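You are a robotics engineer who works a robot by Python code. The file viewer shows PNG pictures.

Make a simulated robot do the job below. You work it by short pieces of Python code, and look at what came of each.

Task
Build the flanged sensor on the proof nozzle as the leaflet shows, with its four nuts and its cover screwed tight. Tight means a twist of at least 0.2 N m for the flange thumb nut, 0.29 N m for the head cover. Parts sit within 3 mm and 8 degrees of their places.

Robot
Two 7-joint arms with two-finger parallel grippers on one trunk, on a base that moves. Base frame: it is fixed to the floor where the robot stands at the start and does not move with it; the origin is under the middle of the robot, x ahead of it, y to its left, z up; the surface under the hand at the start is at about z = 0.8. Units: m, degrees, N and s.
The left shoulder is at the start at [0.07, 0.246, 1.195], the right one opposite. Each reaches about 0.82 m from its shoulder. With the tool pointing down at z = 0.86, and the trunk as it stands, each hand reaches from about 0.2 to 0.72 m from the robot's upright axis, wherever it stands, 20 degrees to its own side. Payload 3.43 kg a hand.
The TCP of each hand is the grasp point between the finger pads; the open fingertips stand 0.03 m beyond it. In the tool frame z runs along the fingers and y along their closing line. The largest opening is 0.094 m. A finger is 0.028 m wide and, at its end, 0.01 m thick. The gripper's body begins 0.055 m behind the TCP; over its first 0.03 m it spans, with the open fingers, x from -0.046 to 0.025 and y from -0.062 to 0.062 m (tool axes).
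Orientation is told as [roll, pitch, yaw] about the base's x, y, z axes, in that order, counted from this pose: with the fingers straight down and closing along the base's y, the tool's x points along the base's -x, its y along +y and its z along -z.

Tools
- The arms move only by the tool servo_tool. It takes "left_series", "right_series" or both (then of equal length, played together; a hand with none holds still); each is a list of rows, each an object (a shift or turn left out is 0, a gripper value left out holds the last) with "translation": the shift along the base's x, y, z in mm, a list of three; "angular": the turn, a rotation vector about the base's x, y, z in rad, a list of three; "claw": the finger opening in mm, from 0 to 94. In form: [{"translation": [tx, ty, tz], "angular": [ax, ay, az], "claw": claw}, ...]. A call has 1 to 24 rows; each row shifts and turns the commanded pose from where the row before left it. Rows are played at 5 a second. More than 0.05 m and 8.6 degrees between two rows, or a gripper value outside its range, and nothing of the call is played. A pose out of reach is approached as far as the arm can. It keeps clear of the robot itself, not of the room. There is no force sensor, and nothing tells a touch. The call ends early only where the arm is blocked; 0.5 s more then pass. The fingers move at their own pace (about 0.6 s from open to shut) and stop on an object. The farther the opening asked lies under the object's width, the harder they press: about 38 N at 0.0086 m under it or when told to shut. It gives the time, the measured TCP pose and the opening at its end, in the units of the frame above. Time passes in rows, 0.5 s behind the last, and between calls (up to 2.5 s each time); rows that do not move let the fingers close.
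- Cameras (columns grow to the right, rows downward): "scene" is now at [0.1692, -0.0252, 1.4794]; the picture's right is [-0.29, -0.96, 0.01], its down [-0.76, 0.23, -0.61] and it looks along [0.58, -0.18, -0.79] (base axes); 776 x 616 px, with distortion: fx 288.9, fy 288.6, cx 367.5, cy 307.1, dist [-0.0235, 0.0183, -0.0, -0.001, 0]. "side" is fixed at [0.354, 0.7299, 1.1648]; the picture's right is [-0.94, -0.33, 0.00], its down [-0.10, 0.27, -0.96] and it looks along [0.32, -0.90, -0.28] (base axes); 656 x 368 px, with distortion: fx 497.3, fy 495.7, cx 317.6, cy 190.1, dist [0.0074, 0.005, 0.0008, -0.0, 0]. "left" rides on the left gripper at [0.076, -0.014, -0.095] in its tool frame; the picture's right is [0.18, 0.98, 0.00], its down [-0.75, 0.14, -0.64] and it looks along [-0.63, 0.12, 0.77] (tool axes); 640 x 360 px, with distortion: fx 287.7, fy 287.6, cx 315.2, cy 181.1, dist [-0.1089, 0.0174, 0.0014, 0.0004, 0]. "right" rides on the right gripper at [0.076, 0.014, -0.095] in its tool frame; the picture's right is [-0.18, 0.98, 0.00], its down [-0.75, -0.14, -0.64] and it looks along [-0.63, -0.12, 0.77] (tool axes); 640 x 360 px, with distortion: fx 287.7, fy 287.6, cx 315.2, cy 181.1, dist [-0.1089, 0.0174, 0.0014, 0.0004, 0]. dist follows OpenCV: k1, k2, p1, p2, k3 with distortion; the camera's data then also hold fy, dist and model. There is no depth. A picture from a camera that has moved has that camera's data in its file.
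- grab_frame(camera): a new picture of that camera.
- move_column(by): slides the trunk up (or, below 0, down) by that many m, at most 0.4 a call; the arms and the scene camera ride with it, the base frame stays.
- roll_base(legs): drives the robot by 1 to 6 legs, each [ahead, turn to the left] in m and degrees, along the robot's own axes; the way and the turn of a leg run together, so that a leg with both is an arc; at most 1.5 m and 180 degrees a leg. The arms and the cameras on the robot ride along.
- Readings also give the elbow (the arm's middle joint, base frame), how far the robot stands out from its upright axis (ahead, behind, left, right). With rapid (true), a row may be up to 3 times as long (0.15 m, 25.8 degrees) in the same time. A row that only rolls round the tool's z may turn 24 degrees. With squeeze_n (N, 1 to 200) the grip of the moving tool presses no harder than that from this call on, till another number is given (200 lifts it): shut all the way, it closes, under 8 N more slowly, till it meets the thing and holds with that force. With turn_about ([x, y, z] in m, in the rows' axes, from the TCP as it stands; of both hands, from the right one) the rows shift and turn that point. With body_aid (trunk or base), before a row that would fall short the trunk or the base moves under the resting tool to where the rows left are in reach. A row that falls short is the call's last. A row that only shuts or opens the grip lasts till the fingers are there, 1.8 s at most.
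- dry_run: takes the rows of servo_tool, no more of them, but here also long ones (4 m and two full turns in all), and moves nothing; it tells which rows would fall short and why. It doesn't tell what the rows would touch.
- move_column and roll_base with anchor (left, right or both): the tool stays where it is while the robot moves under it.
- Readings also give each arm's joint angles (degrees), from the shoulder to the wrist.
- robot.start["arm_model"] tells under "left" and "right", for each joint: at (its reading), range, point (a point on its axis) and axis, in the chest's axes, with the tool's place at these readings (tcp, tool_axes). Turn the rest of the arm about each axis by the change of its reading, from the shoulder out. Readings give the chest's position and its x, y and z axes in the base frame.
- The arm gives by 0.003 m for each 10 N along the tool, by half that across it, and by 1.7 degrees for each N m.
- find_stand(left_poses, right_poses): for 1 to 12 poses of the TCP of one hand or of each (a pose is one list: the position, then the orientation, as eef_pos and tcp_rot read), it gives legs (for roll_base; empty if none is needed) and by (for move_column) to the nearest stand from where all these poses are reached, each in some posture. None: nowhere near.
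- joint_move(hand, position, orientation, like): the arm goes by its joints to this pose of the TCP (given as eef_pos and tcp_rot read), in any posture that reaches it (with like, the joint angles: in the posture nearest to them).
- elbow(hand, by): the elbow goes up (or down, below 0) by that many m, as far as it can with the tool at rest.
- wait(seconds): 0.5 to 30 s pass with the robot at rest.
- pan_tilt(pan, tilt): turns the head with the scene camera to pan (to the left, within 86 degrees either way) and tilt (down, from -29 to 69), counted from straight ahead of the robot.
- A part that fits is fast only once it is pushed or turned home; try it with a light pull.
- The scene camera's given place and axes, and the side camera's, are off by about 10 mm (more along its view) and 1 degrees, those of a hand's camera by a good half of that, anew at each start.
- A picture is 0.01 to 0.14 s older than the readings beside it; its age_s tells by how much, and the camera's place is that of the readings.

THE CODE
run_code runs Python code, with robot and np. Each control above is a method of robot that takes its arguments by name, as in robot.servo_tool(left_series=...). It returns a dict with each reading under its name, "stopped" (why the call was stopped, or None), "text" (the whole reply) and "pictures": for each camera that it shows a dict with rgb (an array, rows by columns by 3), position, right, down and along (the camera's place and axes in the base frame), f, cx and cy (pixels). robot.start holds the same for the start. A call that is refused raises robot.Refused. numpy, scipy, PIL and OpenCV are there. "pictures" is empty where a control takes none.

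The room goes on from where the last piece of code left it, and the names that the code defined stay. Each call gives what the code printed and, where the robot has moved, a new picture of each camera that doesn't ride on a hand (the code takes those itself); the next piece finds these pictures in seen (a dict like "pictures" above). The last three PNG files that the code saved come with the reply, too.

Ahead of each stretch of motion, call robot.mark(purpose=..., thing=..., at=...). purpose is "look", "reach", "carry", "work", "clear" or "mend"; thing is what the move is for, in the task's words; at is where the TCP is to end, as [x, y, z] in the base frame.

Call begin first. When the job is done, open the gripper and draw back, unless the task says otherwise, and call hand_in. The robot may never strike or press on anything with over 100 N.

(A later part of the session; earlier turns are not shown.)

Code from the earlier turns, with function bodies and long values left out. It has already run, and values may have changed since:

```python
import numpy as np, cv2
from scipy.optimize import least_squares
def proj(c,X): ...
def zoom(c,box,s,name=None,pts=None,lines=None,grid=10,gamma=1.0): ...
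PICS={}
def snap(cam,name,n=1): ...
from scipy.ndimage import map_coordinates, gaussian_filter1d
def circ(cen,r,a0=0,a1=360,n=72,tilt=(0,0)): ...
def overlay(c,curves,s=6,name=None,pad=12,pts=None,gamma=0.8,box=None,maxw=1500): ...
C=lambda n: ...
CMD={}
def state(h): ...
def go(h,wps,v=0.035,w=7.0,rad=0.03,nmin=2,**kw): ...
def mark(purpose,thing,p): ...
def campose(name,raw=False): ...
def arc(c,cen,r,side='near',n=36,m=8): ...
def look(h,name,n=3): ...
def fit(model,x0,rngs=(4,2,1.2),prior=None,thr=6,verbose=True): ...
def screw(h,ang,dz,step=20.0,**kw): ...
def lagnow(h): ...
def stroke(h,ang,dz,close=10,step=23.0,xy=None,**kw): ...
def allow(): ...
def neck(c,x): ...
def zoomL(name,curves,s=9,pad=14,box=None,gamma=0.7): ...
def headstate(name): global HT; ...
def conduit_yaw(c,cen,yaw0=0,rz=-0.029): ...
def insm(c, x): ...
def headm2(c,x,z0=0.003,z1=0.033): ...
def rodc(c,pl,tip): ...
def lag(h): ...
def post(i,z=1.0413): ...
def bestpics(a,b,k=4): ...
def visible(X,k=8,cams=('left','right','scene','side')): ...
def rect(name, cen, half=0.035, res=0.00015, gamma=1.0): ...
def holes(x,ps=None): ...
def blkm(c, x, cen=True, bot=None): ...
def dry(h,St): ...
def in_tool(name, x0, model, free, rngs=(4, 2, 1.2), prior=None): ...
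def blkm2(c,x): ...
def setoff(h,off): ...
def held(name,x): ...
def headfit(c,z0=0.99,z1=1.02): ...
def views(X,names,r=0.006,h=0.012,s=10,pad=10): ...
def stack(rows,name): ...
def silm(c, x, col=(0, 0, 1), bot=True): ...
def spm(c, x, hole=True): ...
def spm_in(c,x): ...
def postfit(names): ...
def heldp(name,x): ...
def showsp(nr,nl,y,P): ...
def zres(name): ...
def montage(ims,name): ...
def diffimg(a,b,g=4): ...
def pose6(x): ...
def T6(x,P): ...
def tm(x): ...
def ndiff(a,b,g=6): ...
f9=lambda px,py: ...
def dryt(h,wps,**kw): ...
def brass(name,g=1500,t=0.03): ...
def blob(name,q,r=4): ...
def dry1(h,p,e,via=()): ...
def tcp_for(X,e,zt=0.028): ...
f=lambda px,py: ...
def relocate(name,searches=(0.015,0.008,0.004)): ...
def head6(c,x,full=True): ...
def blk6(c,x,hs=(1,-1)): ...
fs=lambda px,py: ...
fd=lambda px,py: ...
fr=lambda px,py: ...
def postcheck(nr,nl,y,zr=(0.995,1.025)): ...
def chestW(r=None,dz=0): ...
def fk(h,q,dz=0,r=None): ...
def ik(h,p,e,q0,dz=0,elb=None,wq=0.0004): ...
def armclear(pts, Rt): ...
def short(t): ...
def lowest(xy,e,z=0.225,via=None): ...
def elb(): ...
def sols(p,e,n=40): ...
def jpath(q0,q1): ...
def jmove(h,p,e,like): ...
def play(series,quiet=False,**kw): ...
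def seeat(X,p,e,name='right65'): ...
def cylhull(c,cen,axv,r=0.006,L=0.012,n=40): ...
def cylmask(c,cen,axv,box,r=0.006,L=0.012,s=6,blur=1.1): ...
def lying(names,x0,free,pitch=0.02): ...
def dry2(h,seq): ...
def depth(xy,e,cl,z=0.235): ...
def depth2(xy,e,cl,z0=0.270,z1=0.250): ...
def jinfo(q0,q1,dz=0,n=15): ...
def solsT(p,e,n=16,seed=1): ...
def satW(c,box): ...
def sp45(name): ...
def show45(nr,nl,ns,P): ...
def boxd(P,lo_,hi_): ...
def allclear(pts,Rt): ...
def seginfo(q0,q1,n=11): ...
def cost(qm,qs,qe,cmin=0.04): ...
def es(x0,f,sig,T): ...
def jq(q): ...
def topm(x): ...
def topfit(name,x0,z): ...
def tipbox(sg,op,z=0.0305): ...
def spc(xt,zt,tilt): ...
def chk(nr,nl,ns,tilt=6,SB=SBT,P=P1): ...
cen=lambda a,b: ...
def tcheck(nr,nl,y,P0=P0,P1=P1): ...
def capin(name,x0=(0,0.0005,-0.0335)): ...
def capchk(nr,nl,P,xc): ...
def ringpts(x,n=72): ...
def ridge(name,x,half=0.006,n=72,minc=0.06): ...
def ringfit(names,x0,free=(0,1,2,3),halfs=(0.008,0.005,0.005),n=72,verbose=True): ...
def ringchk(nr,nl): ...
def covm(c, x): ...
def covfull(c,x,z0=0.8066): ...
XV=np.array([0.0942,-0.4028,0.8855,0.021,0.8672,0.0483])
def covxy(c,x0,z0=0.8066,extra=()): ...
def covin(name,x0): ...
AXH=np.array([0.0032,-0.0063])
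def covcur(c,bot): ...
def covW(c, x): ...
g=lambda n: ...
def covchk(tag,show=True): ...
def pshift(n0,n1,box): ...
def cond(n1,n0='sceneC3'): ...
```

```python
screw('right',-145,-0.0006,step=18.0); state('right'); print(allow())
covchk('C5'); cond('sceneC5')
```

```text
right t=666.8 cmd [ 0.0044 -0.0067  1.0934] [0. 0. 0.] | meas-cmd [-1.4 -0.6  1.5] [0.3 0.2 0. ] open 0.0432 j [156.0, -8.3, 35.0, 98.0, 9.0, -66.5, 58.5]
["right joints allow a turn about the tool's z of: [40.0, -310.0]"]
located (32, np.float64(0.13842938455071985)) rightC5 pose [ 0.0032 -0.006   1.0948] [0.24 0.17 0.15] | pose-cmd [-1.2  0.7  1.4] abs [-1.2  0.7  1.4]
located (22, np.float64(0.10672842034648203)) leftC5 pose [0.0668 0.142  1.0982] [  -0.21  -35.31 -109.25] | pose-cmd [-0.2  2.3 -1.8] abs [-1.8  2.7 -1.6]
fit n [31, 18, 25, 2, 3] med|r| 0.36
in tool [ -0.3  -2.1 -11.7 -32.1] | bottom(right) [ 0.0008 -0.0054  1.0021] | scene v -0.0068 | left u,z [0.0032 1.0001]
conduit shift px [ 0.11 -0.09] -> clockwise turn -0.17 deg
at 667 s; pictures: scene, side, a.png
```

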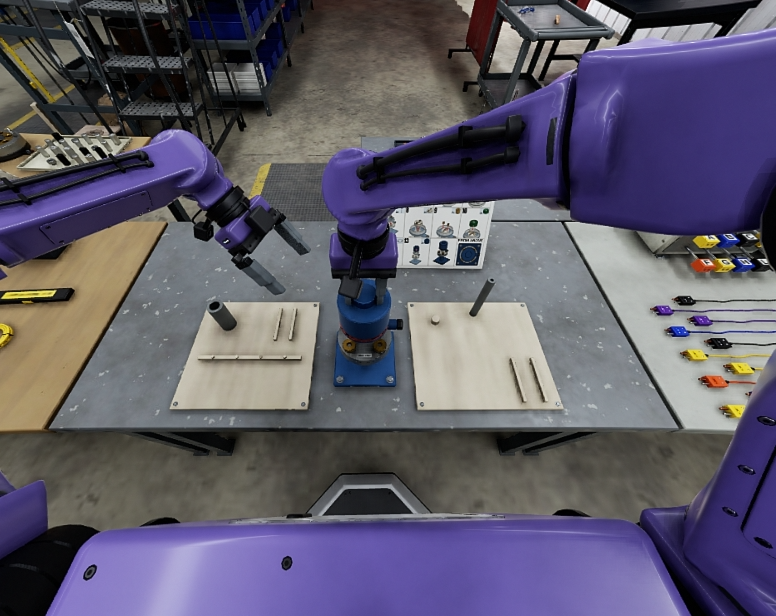

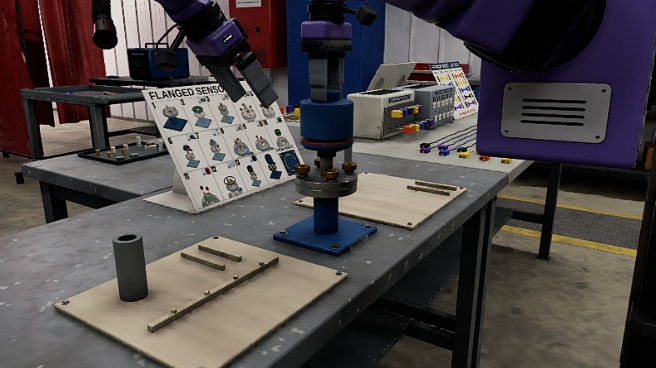

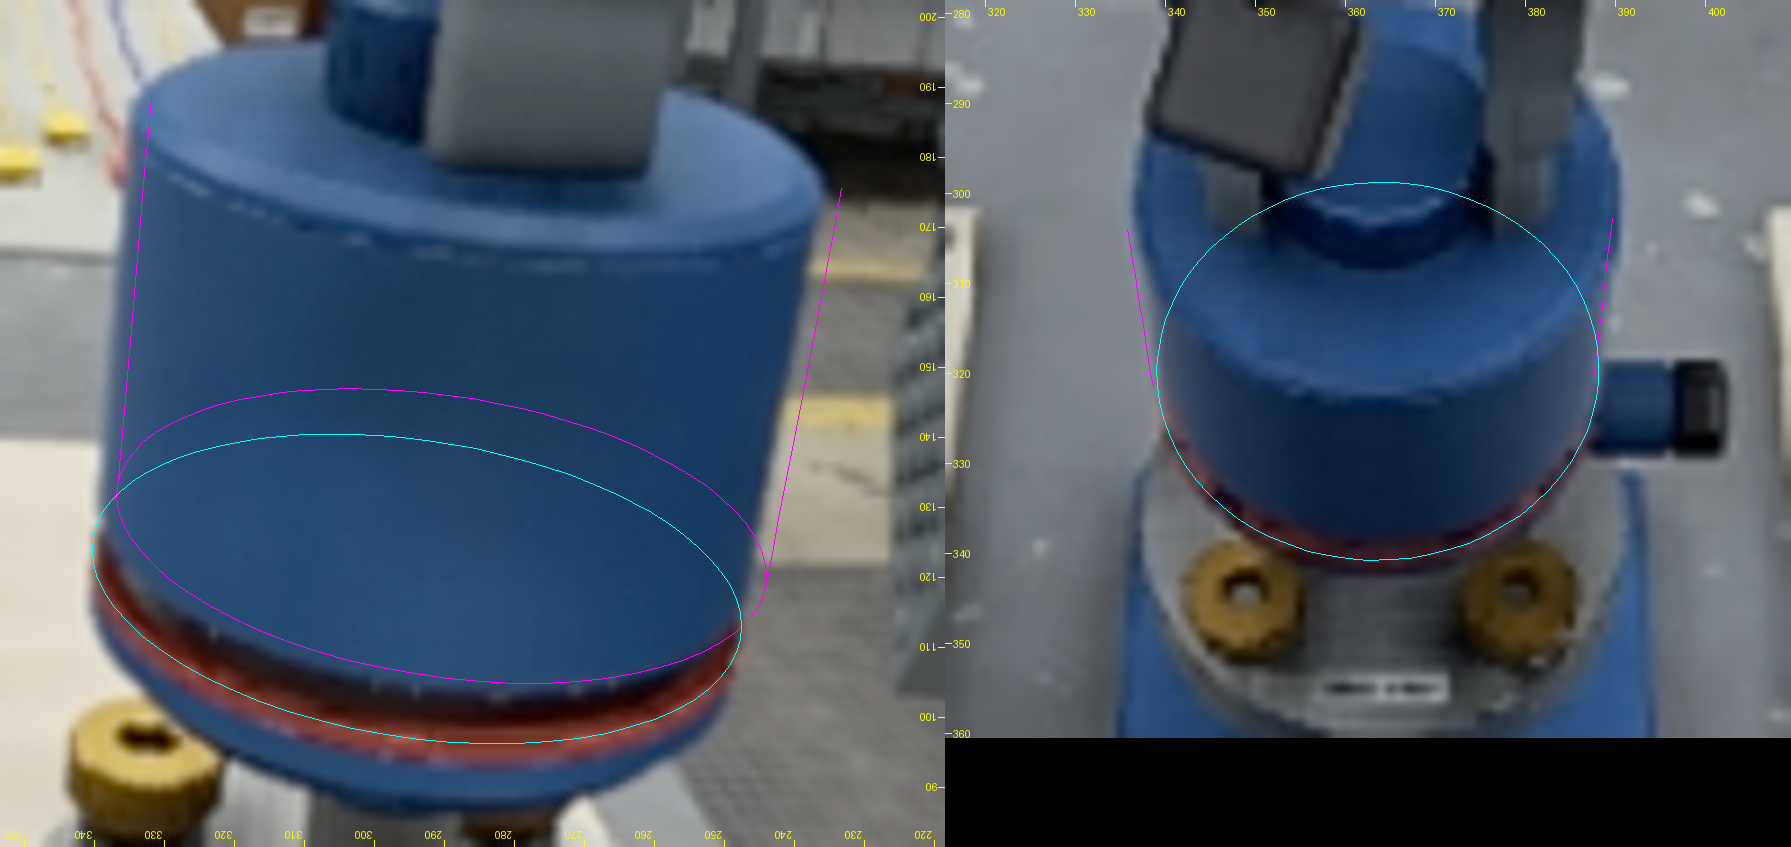

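```python
screw('right',-35,0.0003,step=18.0); TOT=270
def rewind2(zt,yaw1=235,xy=(0.0043,-0.0064),op=55,step=22.0):
    s=CMD['right']; y0=s['e'][2]; p=np.r_[xy,zt]; rows=[np.r_[s['p'],0,0,y0,op],np.r_[0.5*(s['p']+p),0,0,y0,op]]
    n=int(np.ceil((yaw1-y0)/step))+1; w=np.ones(n); w[0]=w[-1]=0.5
    rows+=[np.r_[p,0,0,y0+(yaw1-y0)*a,op] for a in np.cumsum(w)/w.sum()]
    play({'right':np.array(rows)},quiet=True)
rewind2(1.0953); state('right')
look('right','rightC6',4); look('left','leftC6',4)
cl=C('leftC6'); lu=fit(lambda y:covW(cl,[y[0],AXH[1],y[1]]),[AXH[0],1.0],rngs=(2,1.2,1),verbose=False); print('cover u,z',lu)
c=C('rightC6'); dzc=lu[1]-0.8066; y=covxy(c,np.r_[AXH,XV[2]+dzc,XV[3],XV[4]+dzc,XV[5]],lu[1]); print('cover xy',y,'rel tool',(y-campose('rightC6')[0][:2])*1e3)
overlay(c,[m[1] for m in covfull(c,np.r_[y,XV[2]+dzc,XV[3],XV[4]+dzc,XV[5]],lu[1])],4,pad=15).save('a.png')
```

```text
right t=672.0 cmd [ 0.0043 -0.0064  1.0953] [  0.   0. 235.] | meas-cmd [ 0.8 -0.3 -0.7] [ 0.  -0.2  0. ] open 0.0552 j [106.6, 19.9, 87.9, 97.6, -39.3, -111.4, -121.0]
located (25, np.float64(0.1051946310291511)) rightC6 pose [ 0.0042 -0.0062  1.0944] [   0.11   -0.15 -125.08] | pose-cmd [-0.1  0.2 -0.9] abs [-0.1  0.2 -0.9]
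located (21, np.float64(0.1577865943107252)) leftC6 pose [0.0674 0.141  1.0987] [  -0.32  -35.18 -109.27] | pose-cmd [ 0.3  1.4 -1.3] abs [-1.3  1.8 -1.1]
cover u,z [0.0032 0.9999]
fit n [27, 33, 30, 7, 12] med|r| 0.28
cover xy [ 0.0032 -0.0056] rel tool [-0.9277  0.5507]
at 672 s; pictures: scene, side, a.png
```

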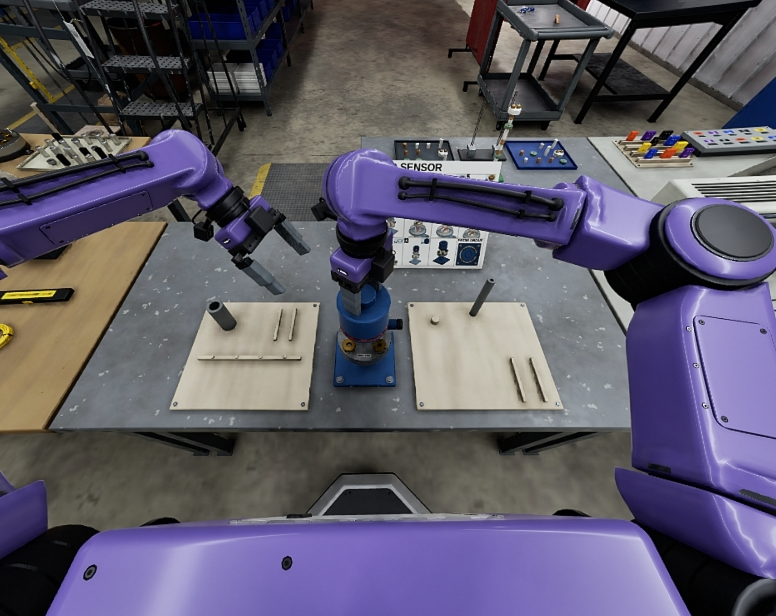

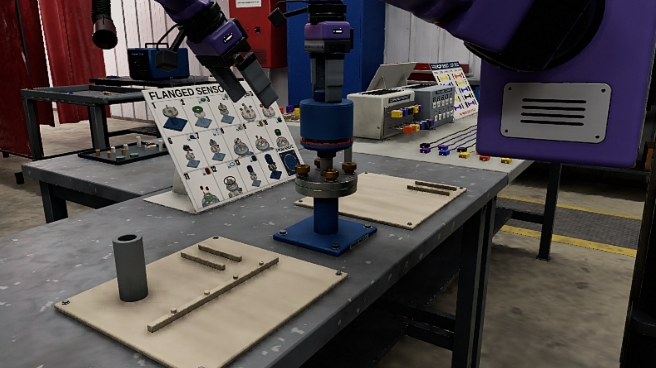

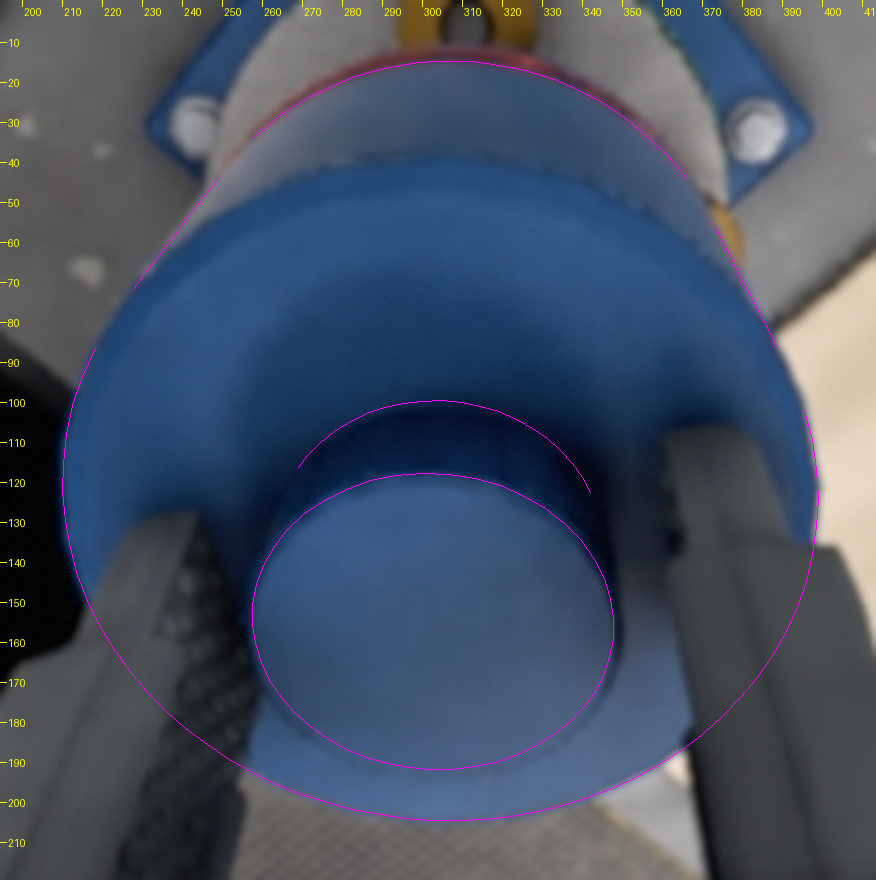

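```python
s=CMD['right']; p=s['p']+[-0.0006,0.0002,0]
play({'right':np.array([np.r_[p,s['e'],48],np.r_[p,s['e'],30],np.r_[p,s['e'],30],np.r_[p,s['e'],30]])},quiet=True,squeeze_n=13); state('right')
stroke('right',-235,-0.0022,close=30,step=20.0,xy=(0.0043,-0.0066)); TOT+=235; state('right')
def covz(tag):
    look('right','right'+tag,3); look('left','left'+tag,4); snap('scene','scene'+tag,6)
    cl=C('left'+tag); z0=campose('right'+tag)[0][2]-0.0947
    lu=fit(lambda y:covW(cl,[y[0],AXH[1],y[1]]),[AXH[0],z0],rngs=(2,1.2,1),verbose=False)
    top=fit(lambda y:[(cl,arc(cl,[lu[0],AXH[1],y[0]],0.0473,'far',n=40),{})],[z0+0.0612],rngs=(2,1.2,1),verbose=False)
    print('TOT',TOT,'cover u,z',lu.round(4),'top',top.round(4),'tcp z-0.0947 %.4f'%z0); cond('scene'+tag)
    b=np.r_[lu[0],AXH[1],lu[1]]; cc=C('scene'+tag)
    montage([zoomL('left'+tag,[arc(cl,b,0.0483,'near')]+covcur(cl,b)[2:],s=7,pad=18),overlay(cc,covcur(cc,b)[2:]+[(circ(np.r_[AXH,0.993],0.0488),(0,255,255))],9,pad=20)],'a.png'); return lu
covz('C7')
```

```text
right t=673.5 cmd [ 0.0037 -0.0062  1.0953] [  0.   0. 235.] | meas-cmd [-0.2 -0.5 -0.6] [ 0.  -0.2  0. ] open 0.0438 j [106.6, 20.2, 87.9, 97.9, -39.1, -111.2, -121.1]
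right t=676.6 cmd [ 0.0043 -0.0066  1.0931] [0. 0. 0.] | meas-cmd [-0.8  0.4  0.1] [0.3 0.2 0.2] open 0.0438 j [151.6, -2.9, 39.9, 98.1, -0.7, -68.0, 66.0]
located (12, np.float64(0.1688409424271038)) rightC7 pose [ 0.0027 -0.0055  1.0929] [0.11 0.17 0.38] | pose-cmd [-1.6  1.1 -0.2] abs [-1.6  1.1 -0.2]
located (22, np.float64(0.13281891031907822)) leftC7 pose [0.0675 0.1414 1.0985] [  -0.35  -35.21 -109.24] | pose-cmd [ 0.5  1.7 -1.5] abs [-1.1  2.1 -1.3]
TOT 505 cover u,z [0.0031 0.9987] top [1.0607] tcp z-0.0947 0.9982
conduit shift px [0.1  0.04] -> clockwise turn 0.07 deg
at 677 s; pictures: scene, side, a.png
```

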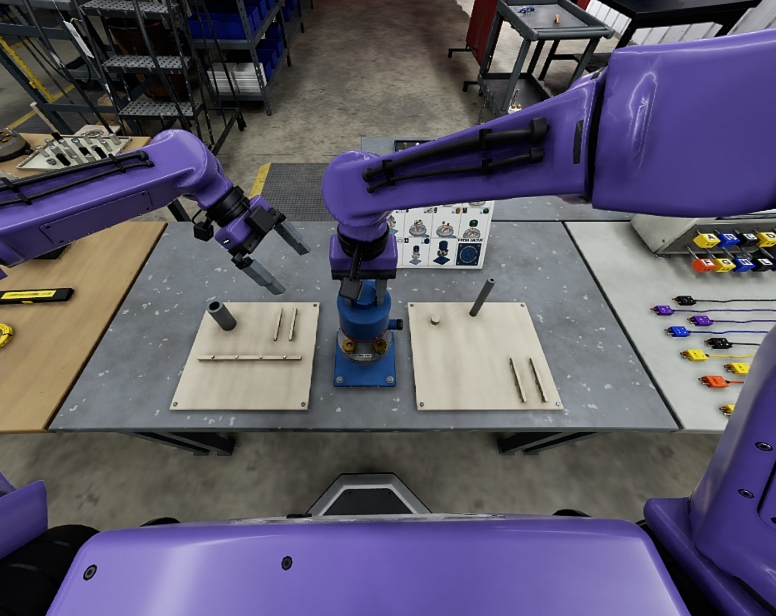

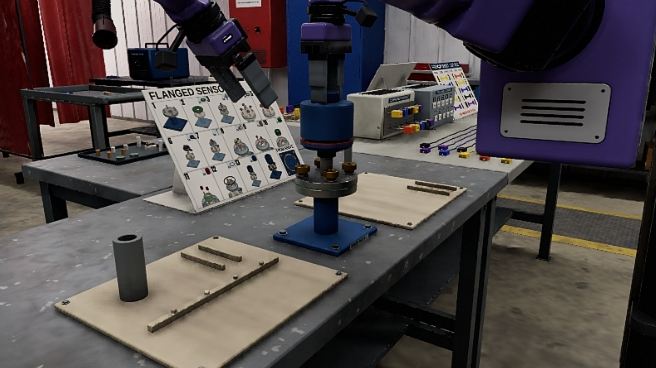

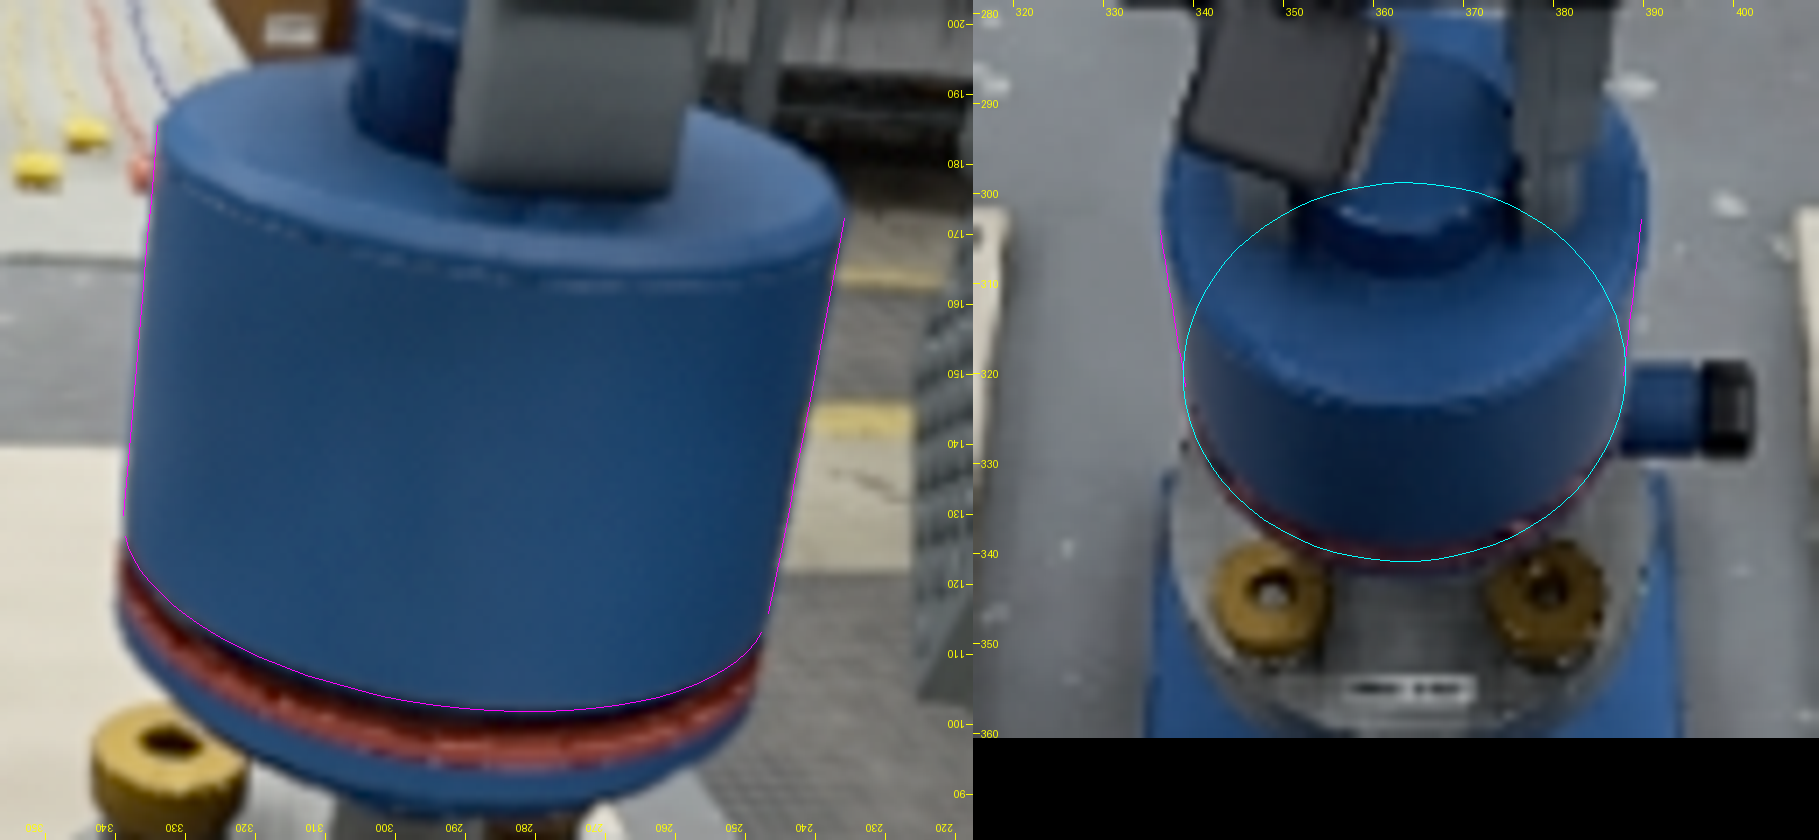

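```python
screw('right',-35,-0.0002,step=18.0); TOT+=35
rewind2(1.0941,xy=(0.0038,-0.0062))
stroke('right',-235,-0.0016,close=30,step=20.0,xy=(0.0043,-0.0068)); TOT+=235; state('right')
covz('C8')
```

```text
right t=686.3 cmd [ 0.0043 -0.0068  1.0925] [0. 0. 0.] | meas-cmd [-0.6 -0.2 -2. ] [0.2 0.4 0.3] open 0.0438 j [151.0, -2.1, 40.4, 98.2, -1.6, -68.4, 66.6]
located (45, np.float64(0.1272062860818731)) rightC8 pose [ 0.0031 -0.0069  1.0915] [0.24 0.35 0.49] | pose-cmd [-1.2 -0.1 -1. ] abs [-1.2 -0.1 -1. ]
located (33, np.float64(0.16007626607406664)) leftC8 pose [0.0675 0.1417 1.0982] [  -0.29  -35.26 -109.26] | pose-cmd [ 0.5  2.  -1.8] abs [-1.1  2.4 -1.6]
TOT 775 cover u,z [0.0027 0.9967] top [1.0582] tcp z-0.0947 0.9968
conduit shift px [0.34 0.27] -> clockwise turn 0.50 deg
at 686 s; pictures: scene, side, a.png
```

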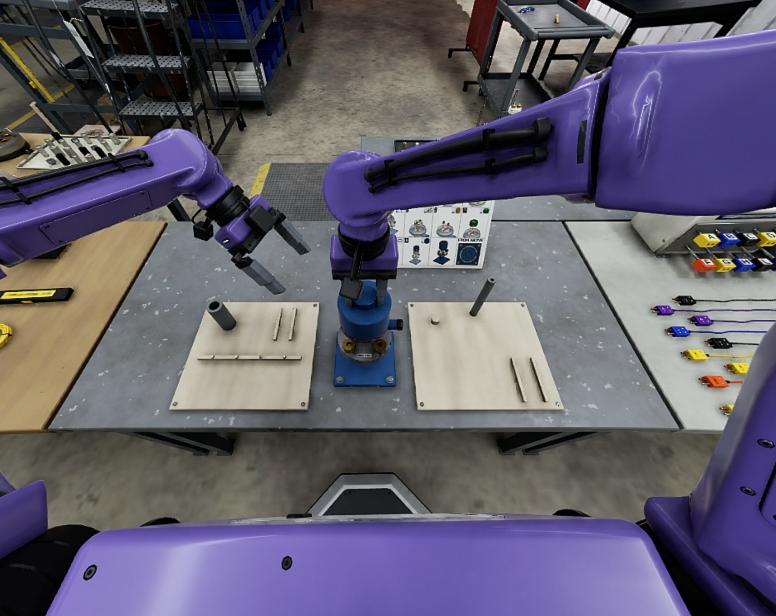

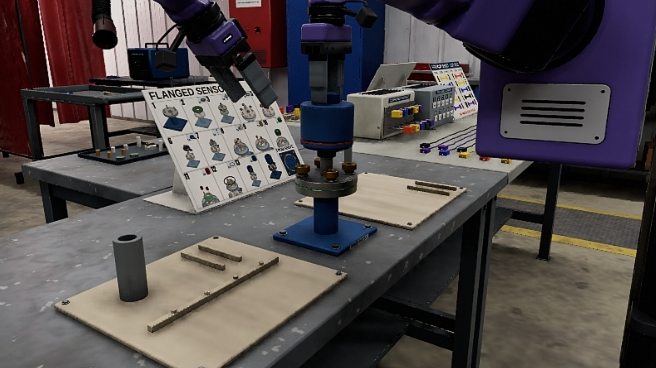

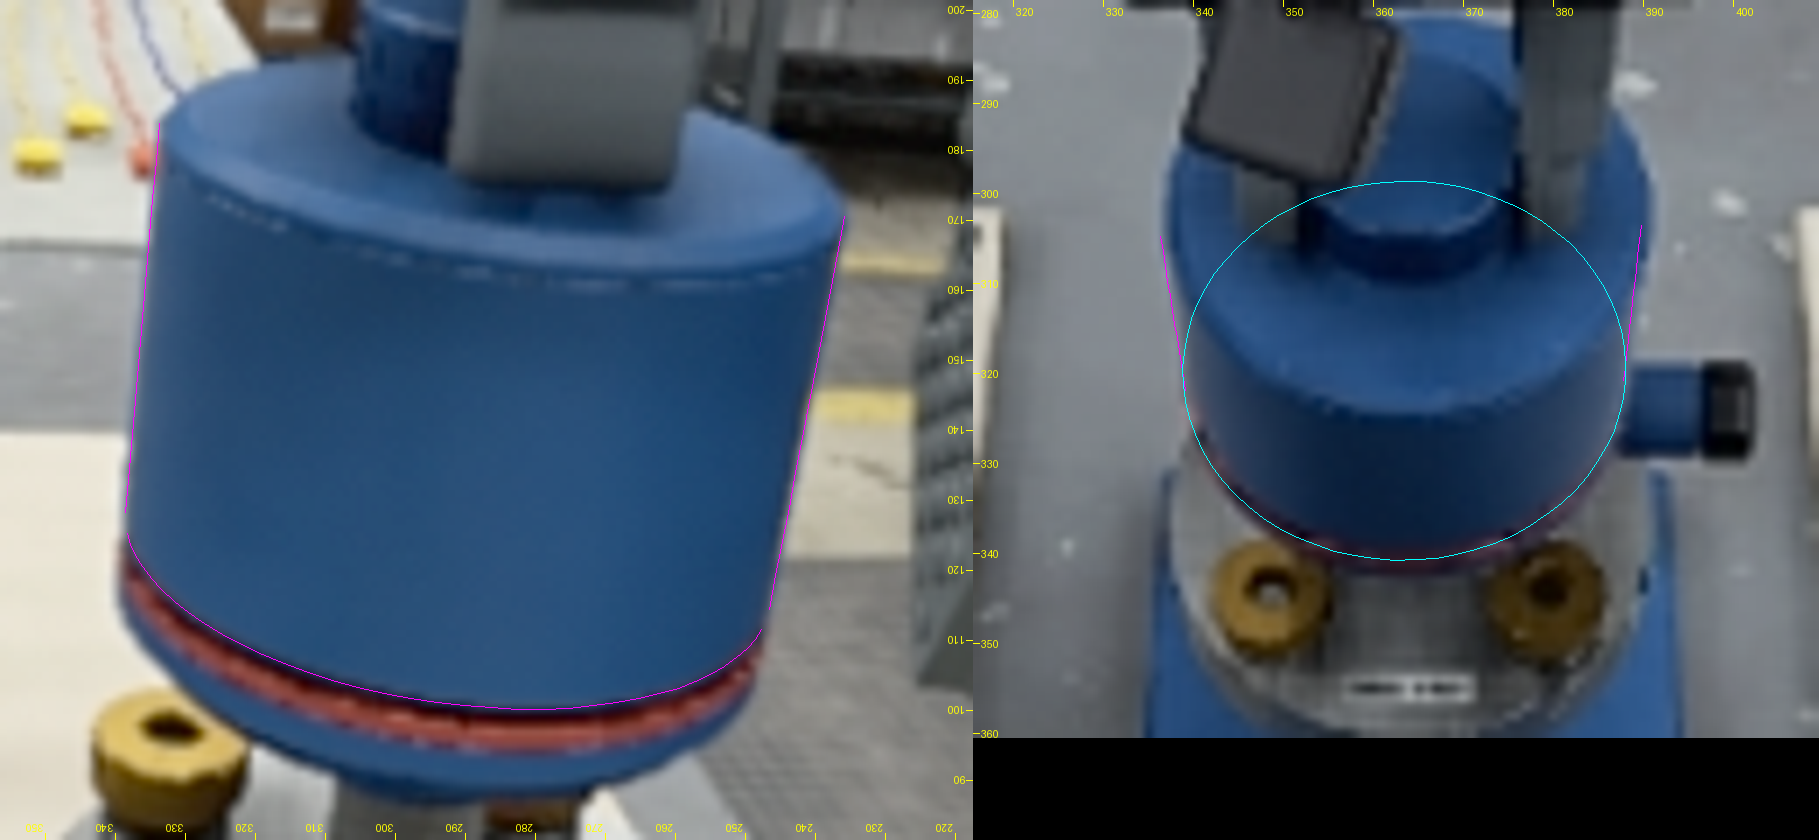

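```python
rewind2(1.0921,xy=(0.0038,-0.0062)); state('right')
stroke('right',-110,-0.0011,close=30,step=18.0,xy=(0.0041,-0.0066)); TOT+=110; state('right')
covz('C9')
```

```text
right t=690.0 cmd [ 0.0038 -0.0062  1.0921] [  0.   0. 235.] | meas-cmd [-2.1 -1.6  0.4] [-0.3 -0.1  0.2] open 0.0547 j [105.7, 20.5, 88.6, 98.4, -39.7, -111.5, -120.8]
right t=693.4 cmd [ 0.0041 -0.0066  1.091 ] [  0.   0. 125.] | meas-cmd [-2.   0.1 -0.5] [-0.4  0.1  0. ] open 0.0431 j [127.2, 15.7, 66.0, 98.6, -31.0, -88.3, -28.1]
located (39, np.float64(0.14009078438237155)) rightC9 pose [ 0.0019 -0.0067  1.0903] [ -0.29  -0.05 125.24] | pose-cmd [-2.2 -0.1 -0.7] abs [-2.2 -0.1 -0.7]
located (32, np.float64(0.15322033016628409)) leftC9 pose [0.0673 0.1415 1.0983] [  -0.28  -35.25 -109.25] | pose-cmd [ 0.3  1.9 -1.7] abs [-1.3  2.3 -1.5]
TOT 885 cover u,z [0.0027 0.9936] top [1.0572] tcp z-0.0947 0.9956
conduit shift px [0.08 0.12] -> clockwise turn 0.23 deg
at 693 s; pictures: scene, side, a.png
```

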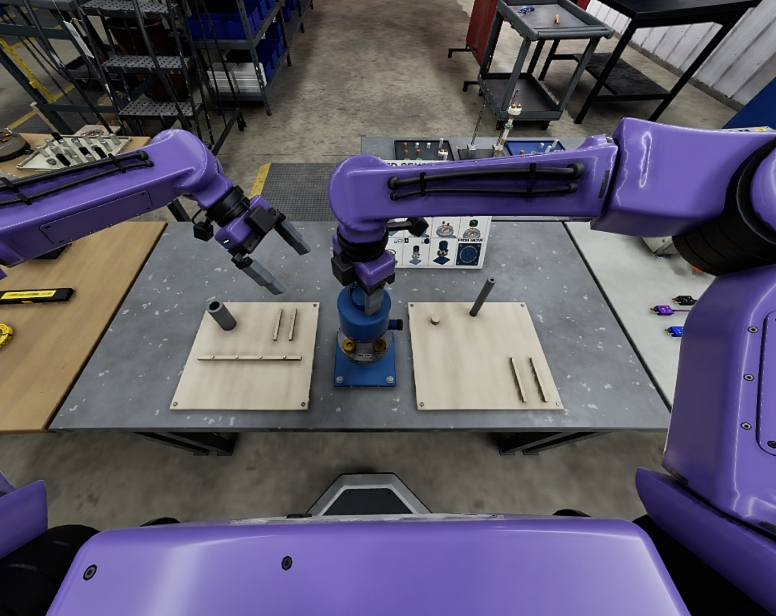

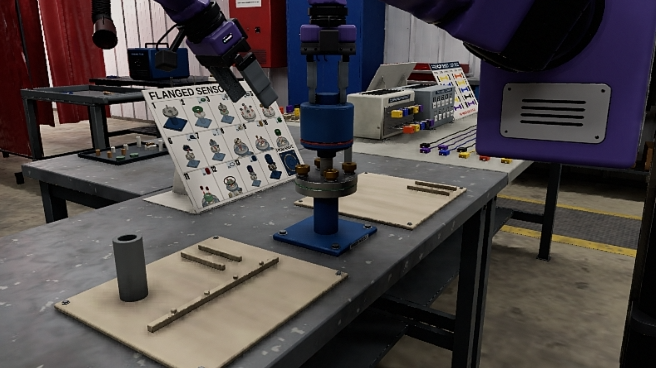

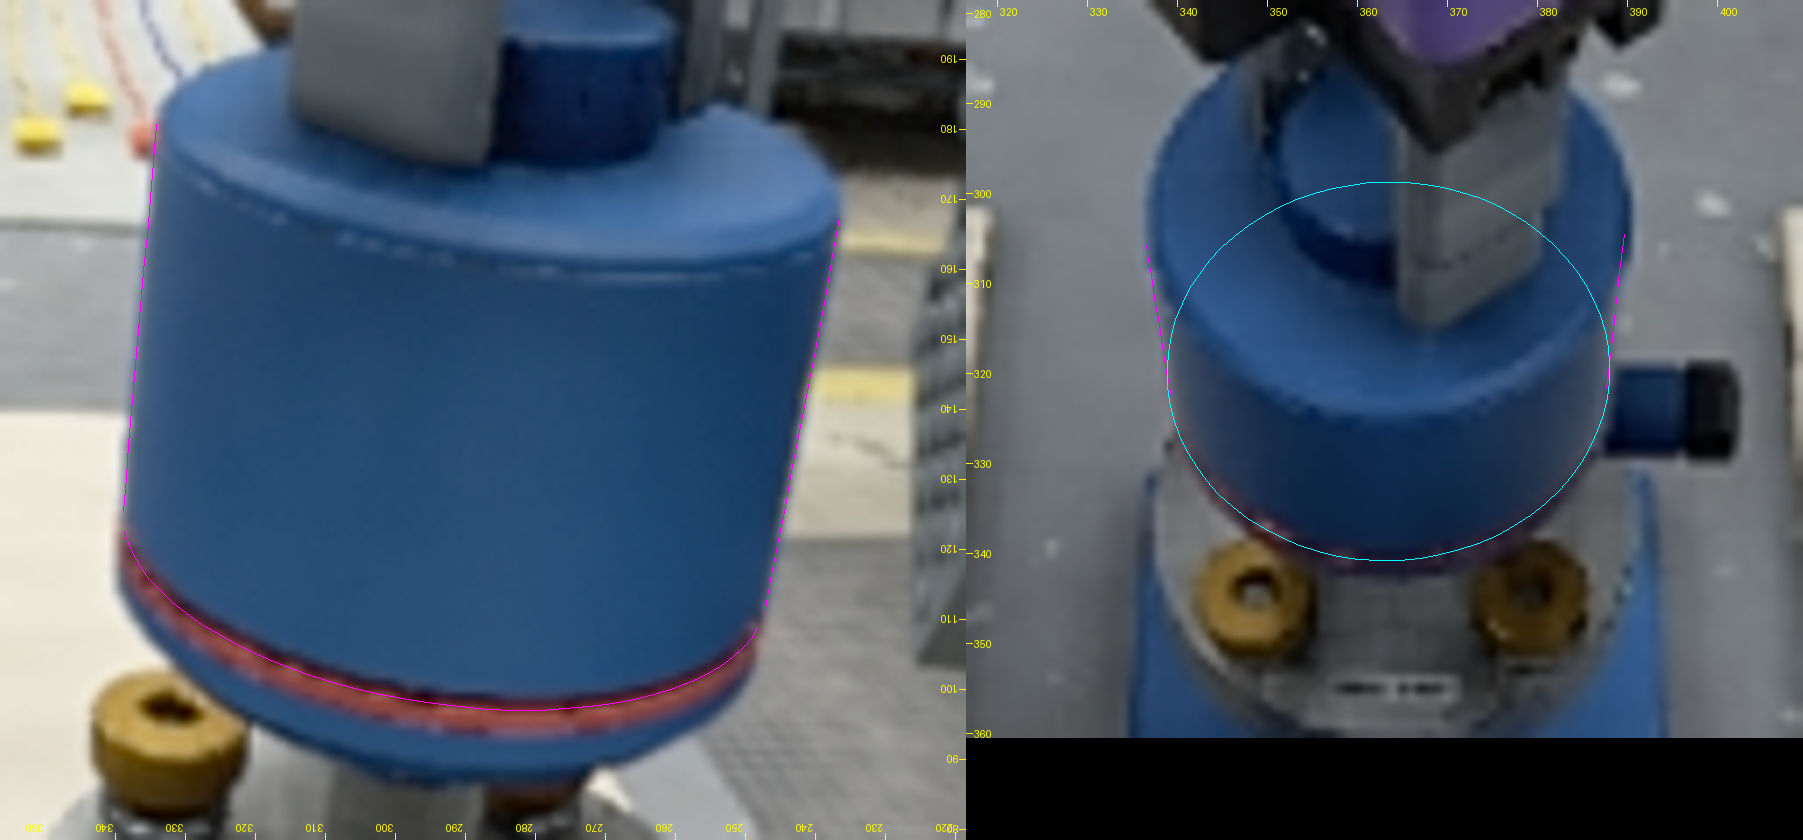

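```python
for i in range(3):
    screw('right',-40,-0.0002,step=14.0); TOT+=40; state('right')
    tag='D%d'%i; look('right','right'+tag,3); snap('scene','scene'+tag,6)
    dc=pshift('sceneC3','scene'+tag,(391,316,406,332)); cond('scene'+tag)
    lagc=(campose('right'+tag)[1][2]-CMD['right']['e'][2]+180)%360-180; print('TOT',TOT,'yaw lag reading %.2f camera %.2f'%(lagnow('right'),lagc))
    if lagc>0.55 or lagnow('right')>0.55 or abs(dc[1])>1.5: break
covz('D9')
```

```text
right t=694.6 cmd [ 0.0041 -0.0066  1.0908] [ 0.  0. 85.] | meas-cmd [-2.1 -0.2 -1. ] [-0.2 -0.2  0. ] open 0.0431 j [135.5, 11.5, 57.2, 98.8, -24.3, -80.2, 3.6]
located (21, np.float64(0.158580882349248)) rightD0 pose [ 0.0022 -0.0066  1.0903] [-0.17 -0.07 85.27] | pose-cmd [-1.9  0.  -0.5] abs [-1.9  0.  -0.5]
conduit shift px [0.19 0.44] -> clockwise turn 0.84 deg
TOT 925 yaw lag reading 0.00 camera 0.27
right t=695.9 cmd [ 0.0041 -0.0066  1.0906] [ 0.  0. 45.] | meas-cmd [-1.7 -0.6 -1.1] [0.3 0.3 0.1] open 0.0431 j [142.9, 5.5, 48.8, 98.1, -14.7, -73.9, 33.6]
located (32, np.float64(0.1109485202234749)) rightD1 pose [ 0.0023 -0.0073  1.0899] [ 0.29  0.22 45.34] | pose-cmd [-1.8 -0.7 -0.7] abs [-1.8 -0.7 -0.7]
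conduit shift px [0.27 0.3 ] -> clockwise turn 0.56 deg
TOT 965 yaw lag reading 0.10 camera 0.34
right t=697.2 cmd [ 0.0041 -0.0066  1.0904] [0. 0. 5.] | meas-cmd [-0.8 -0.1 -1.4] [0.4 0.2 0.1] open 0.0431 j [149.9, -1.3, 41.3, 98.3, -3.6, -68.4, 63.2]
located (34, np.float64(0.14020599858484395)) rightD2 pose [ 0.003  -0.0066  1.0893] [0.3  0.29 5.28] | pose-cmd [-1.1  0.  -1.1] abs [-1.1  0.  -1.1]
conduit shift px [0.37 0.45] -> clockwise turn 0.85 deg
TOT 1005 yaw lag reading 0.10 camera 0.28
located (34, np.float64(0.14913534534713518)) rightD9 pose [ 0.003  -0.0066  1.0893] [0.3  0.29 5.28] | pose-cmd [-1.1 -0.  -1.1] abs [-1.1 -0.  -1.1]
located (33, np.float64(0.1528568145281729)) leftD9 pose [0.0671 0.1415 1.0984] [  -0.26  -35.23 -109.26] | pose-cmd [ 0.1  1.9 -1.6] abs [-1.5  2.3 -1.4]
TOT 1005 cover u,z [0.0025 0.9943] top [1.0562] tcp z-0.0947 0.9946
conduit shift px [0.36 0.45] -> clockwise turn 0.86 deg
at 697 s; pictures: scene, side, a.png
```

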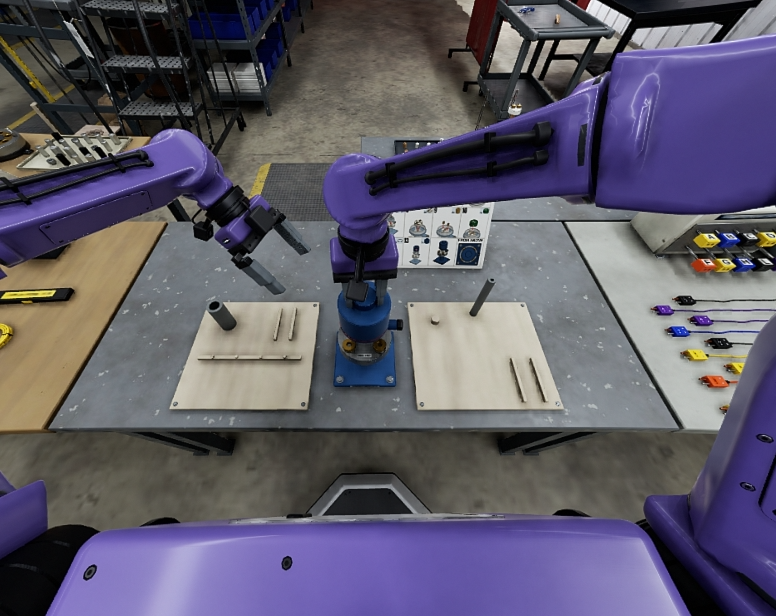

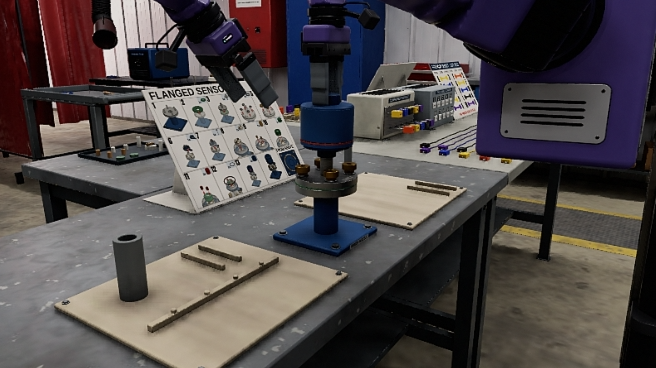

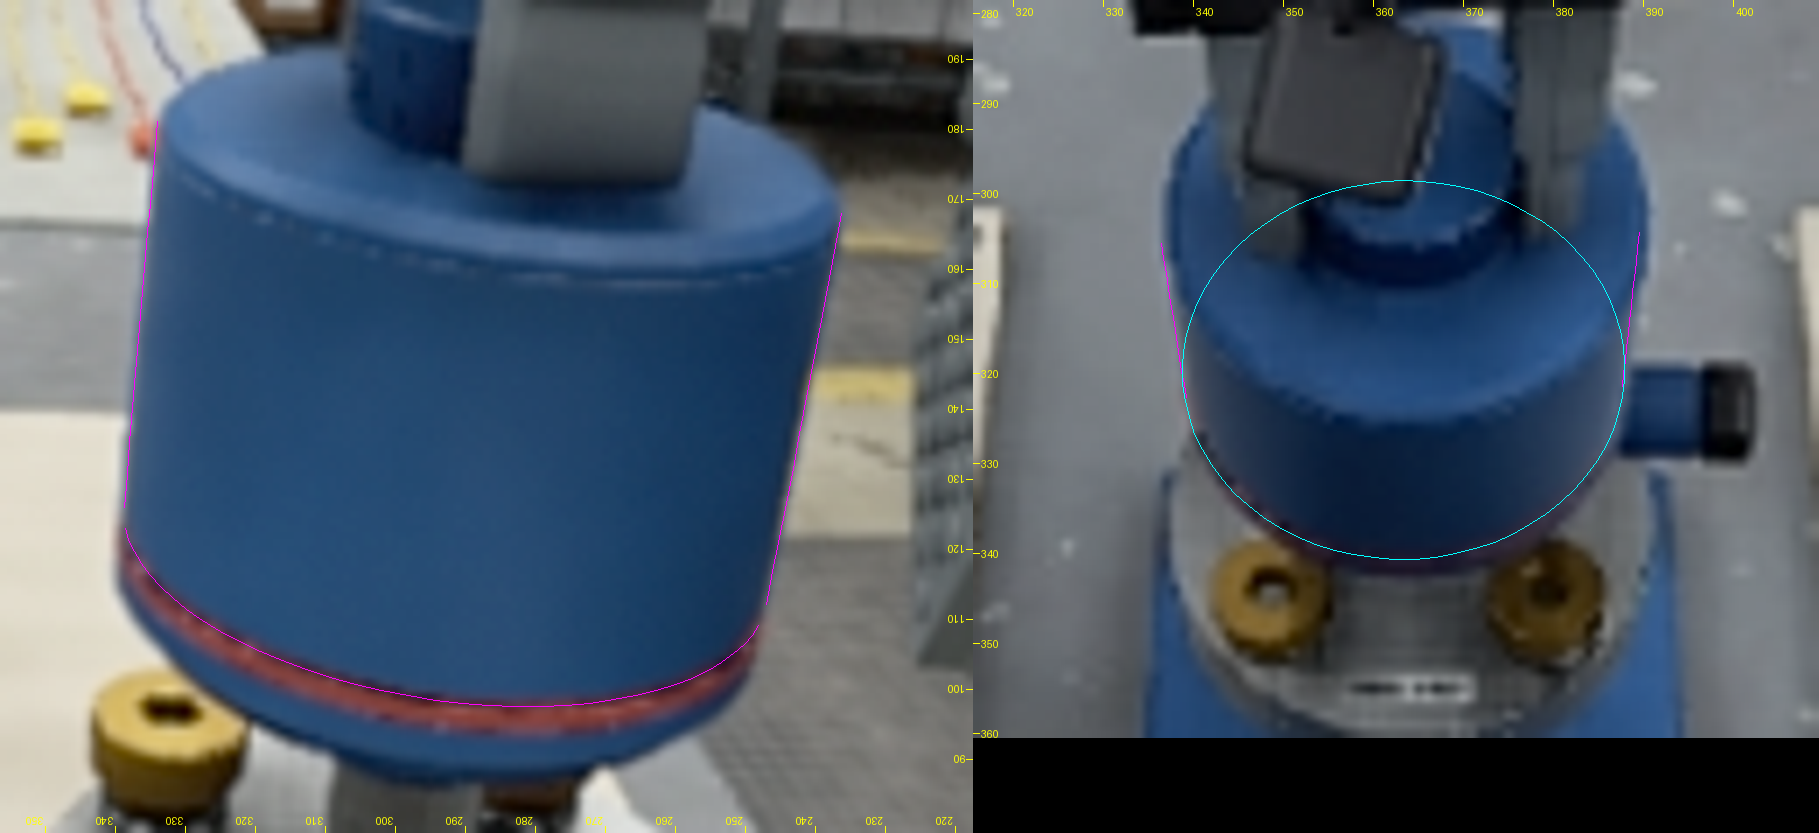

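```python
stroke('right',-38,-0.0005,close=30,step=13.0,xy=(0.0045,-0.0066)); TOT+=38; state('right'); print(allow())
def tq(tag):
    look('right','right'+tag,3); snap('scene','scene'+tag,6); cond('scene'+tag)
    lagc=(campose('right'+tag)[1][2]-CMD['right']['e'][2]+180)%360-180; print('TOT',TOT,'yaw lag reading %.2f camera %.2f'%(lagnow('right'),lagc)); return lagc
tq('E0')
montage([zoom(C('right'+t),(230,70,380,200),5,gamma=0.5) for t in('D9','E0')],'a.png')
```

```text
right t=698.5 cmd [ 0.0045 -0.0066  1.0899] [  0.   0. -33.] | meas-cmd [-1.1 -0.3 -1.2] [0.2 0.3 0.1] open 0.0431 j [155.5, -8.2, 35.2, 98.5, 8.1, -65.5, 91.5]
["right joints allow a turn about the tool's z of: [40.0, -350.0]"]
located (42, np.float64(0.14650988189972447)) rightE0 pose [ 0.0028 -0.0073  1.0891] [  0.15   0.41 -32.63] | pose-cmd [-1.7 -0.7 -0.8] abs [-1.7 -0.7 -0.8]
conduit shift px [0.3  0.29] -> clockwise turn 0.55 deg
TOT 1043 yaw lag reading 0.10 camera 0.37
at 699 s; pictures: scene, side, a.png
```

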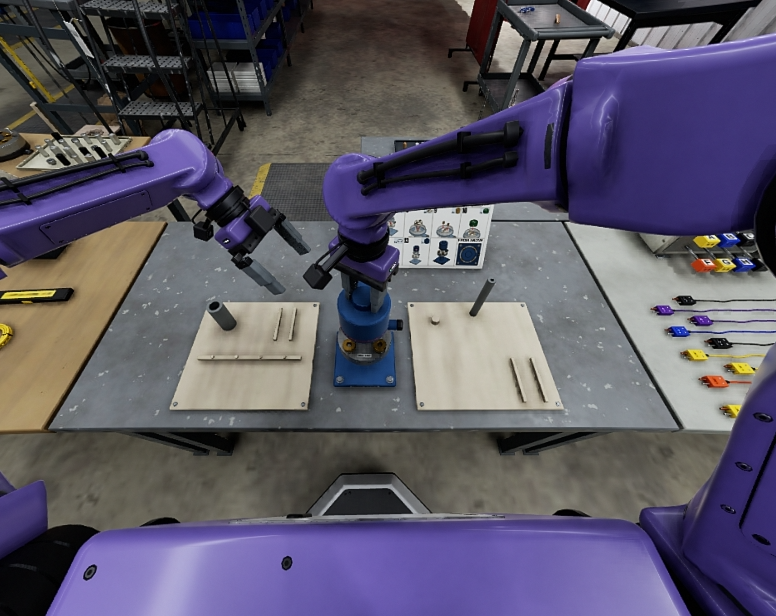

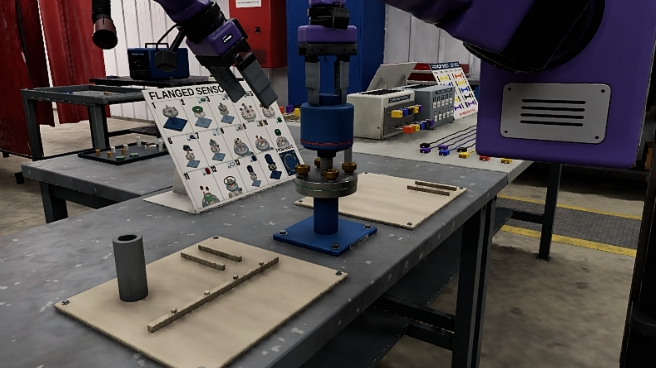

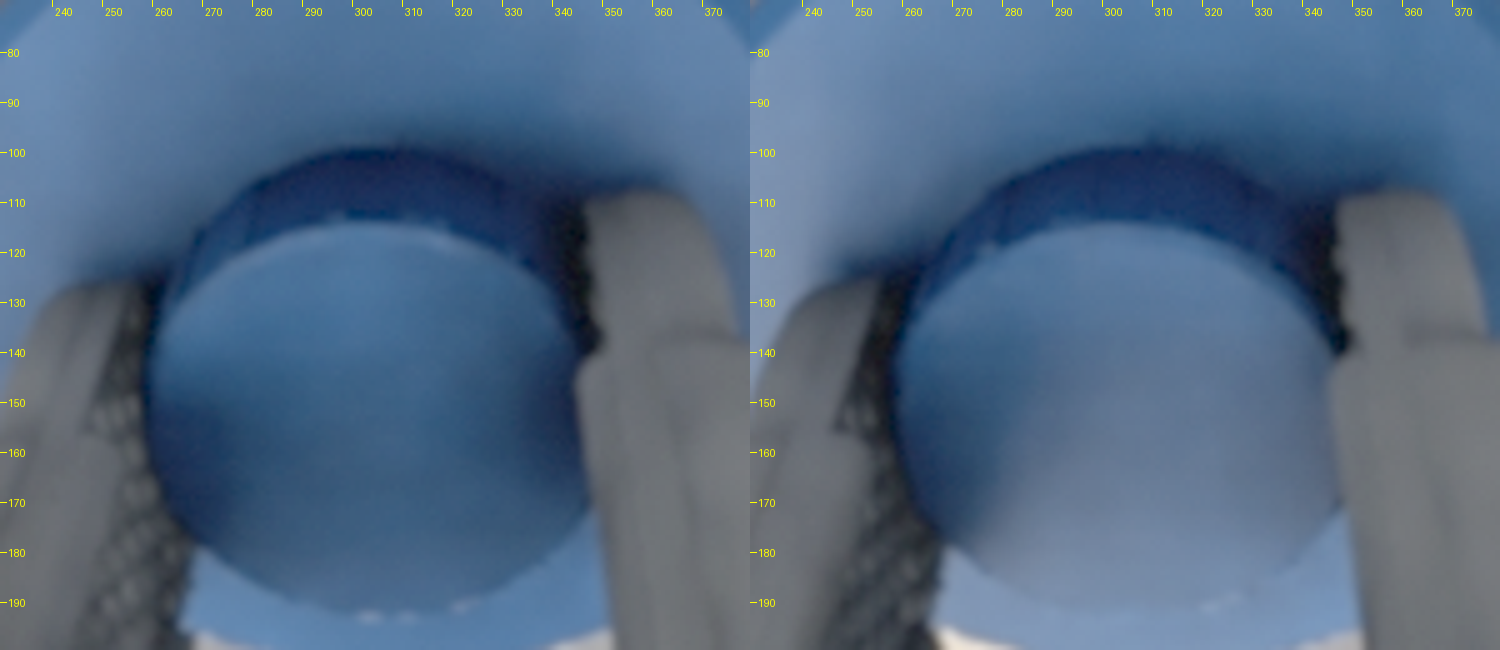

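```python
s=CMD['right']; print(dry2('right',[(s['p'],(0,0,y_),30) for y_ in np.arange(-43,-135,-10)])[:300])
for i in range(2):
    screw('right',-25,-0.0002,step=12.5); TOT+=25; state('right')
    l_=tq('E%d'%(i+1))
    if l_>0.6 or lagnow('right')>0.5: break
montage([zoom(C('right'+t),(230,70,380,200),5,gamma=0.5) for t in('E0','E%d'%(i+1))],'a.png')
```

```text
right hand would fall short: row 10 (row 10: the arm would meet the robot's body; short by 0.001 m and 8.0 degrees; another posture of the arm reaches the last pose; with body_aid the robot looks for a place from which the rows are in reach)
right t=699.6 cmd [ 0.0045 -0.0066  1.0897] [  0.   0. -58.] | meas-cmd [-1.4 -0.6 -1.2] [0.2 0.1 0.3] open 0.0431 j [155.8, -8.7, 34.9, 98.5, 8.4, -65.3, 115.9]
located (15, np.float64(0.15166884108447248)) rightE1 pose [ 0.0024 -0.0072  1.0887] [  0.21   0.16 -57.59] | pose-cmd [-2.1 -0.6 -1. ] abs [-2.1 -0.6 -1. ]
conduit shift px [0.41 0.45] -> clockwise turn 0.85 deg
TOT 1068 yaw lag reading 0.30 camera 0.41
right t=700.7 cmd [ 0.0045 -0.0066  1.0895] [  0.   0. -83.] | meas-cmd [-1.3 -1.3 -1.4] [0.2 0.2 0.2] open 0.0431 j [156.9, -10.2, 33.8, 98.7, 10.9, -64.8, 139.1]
located (18, np.float64(0.15731195383164223)) rightE2 pose [ 0.0029 -0.0073  1.0879] [  0.12   0.2  -82.71] | pose-cmd [-1.6 -0.7 -1.6] abs [-1.6 -0.7 -1.6]
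conduit shift px [0.33 0.52] -> clockwise turn 0.98 deg
TOT 1093 yaw lag reading 0.20 camera 0.29
at 701 s; pictures: scene, side, a.png
```

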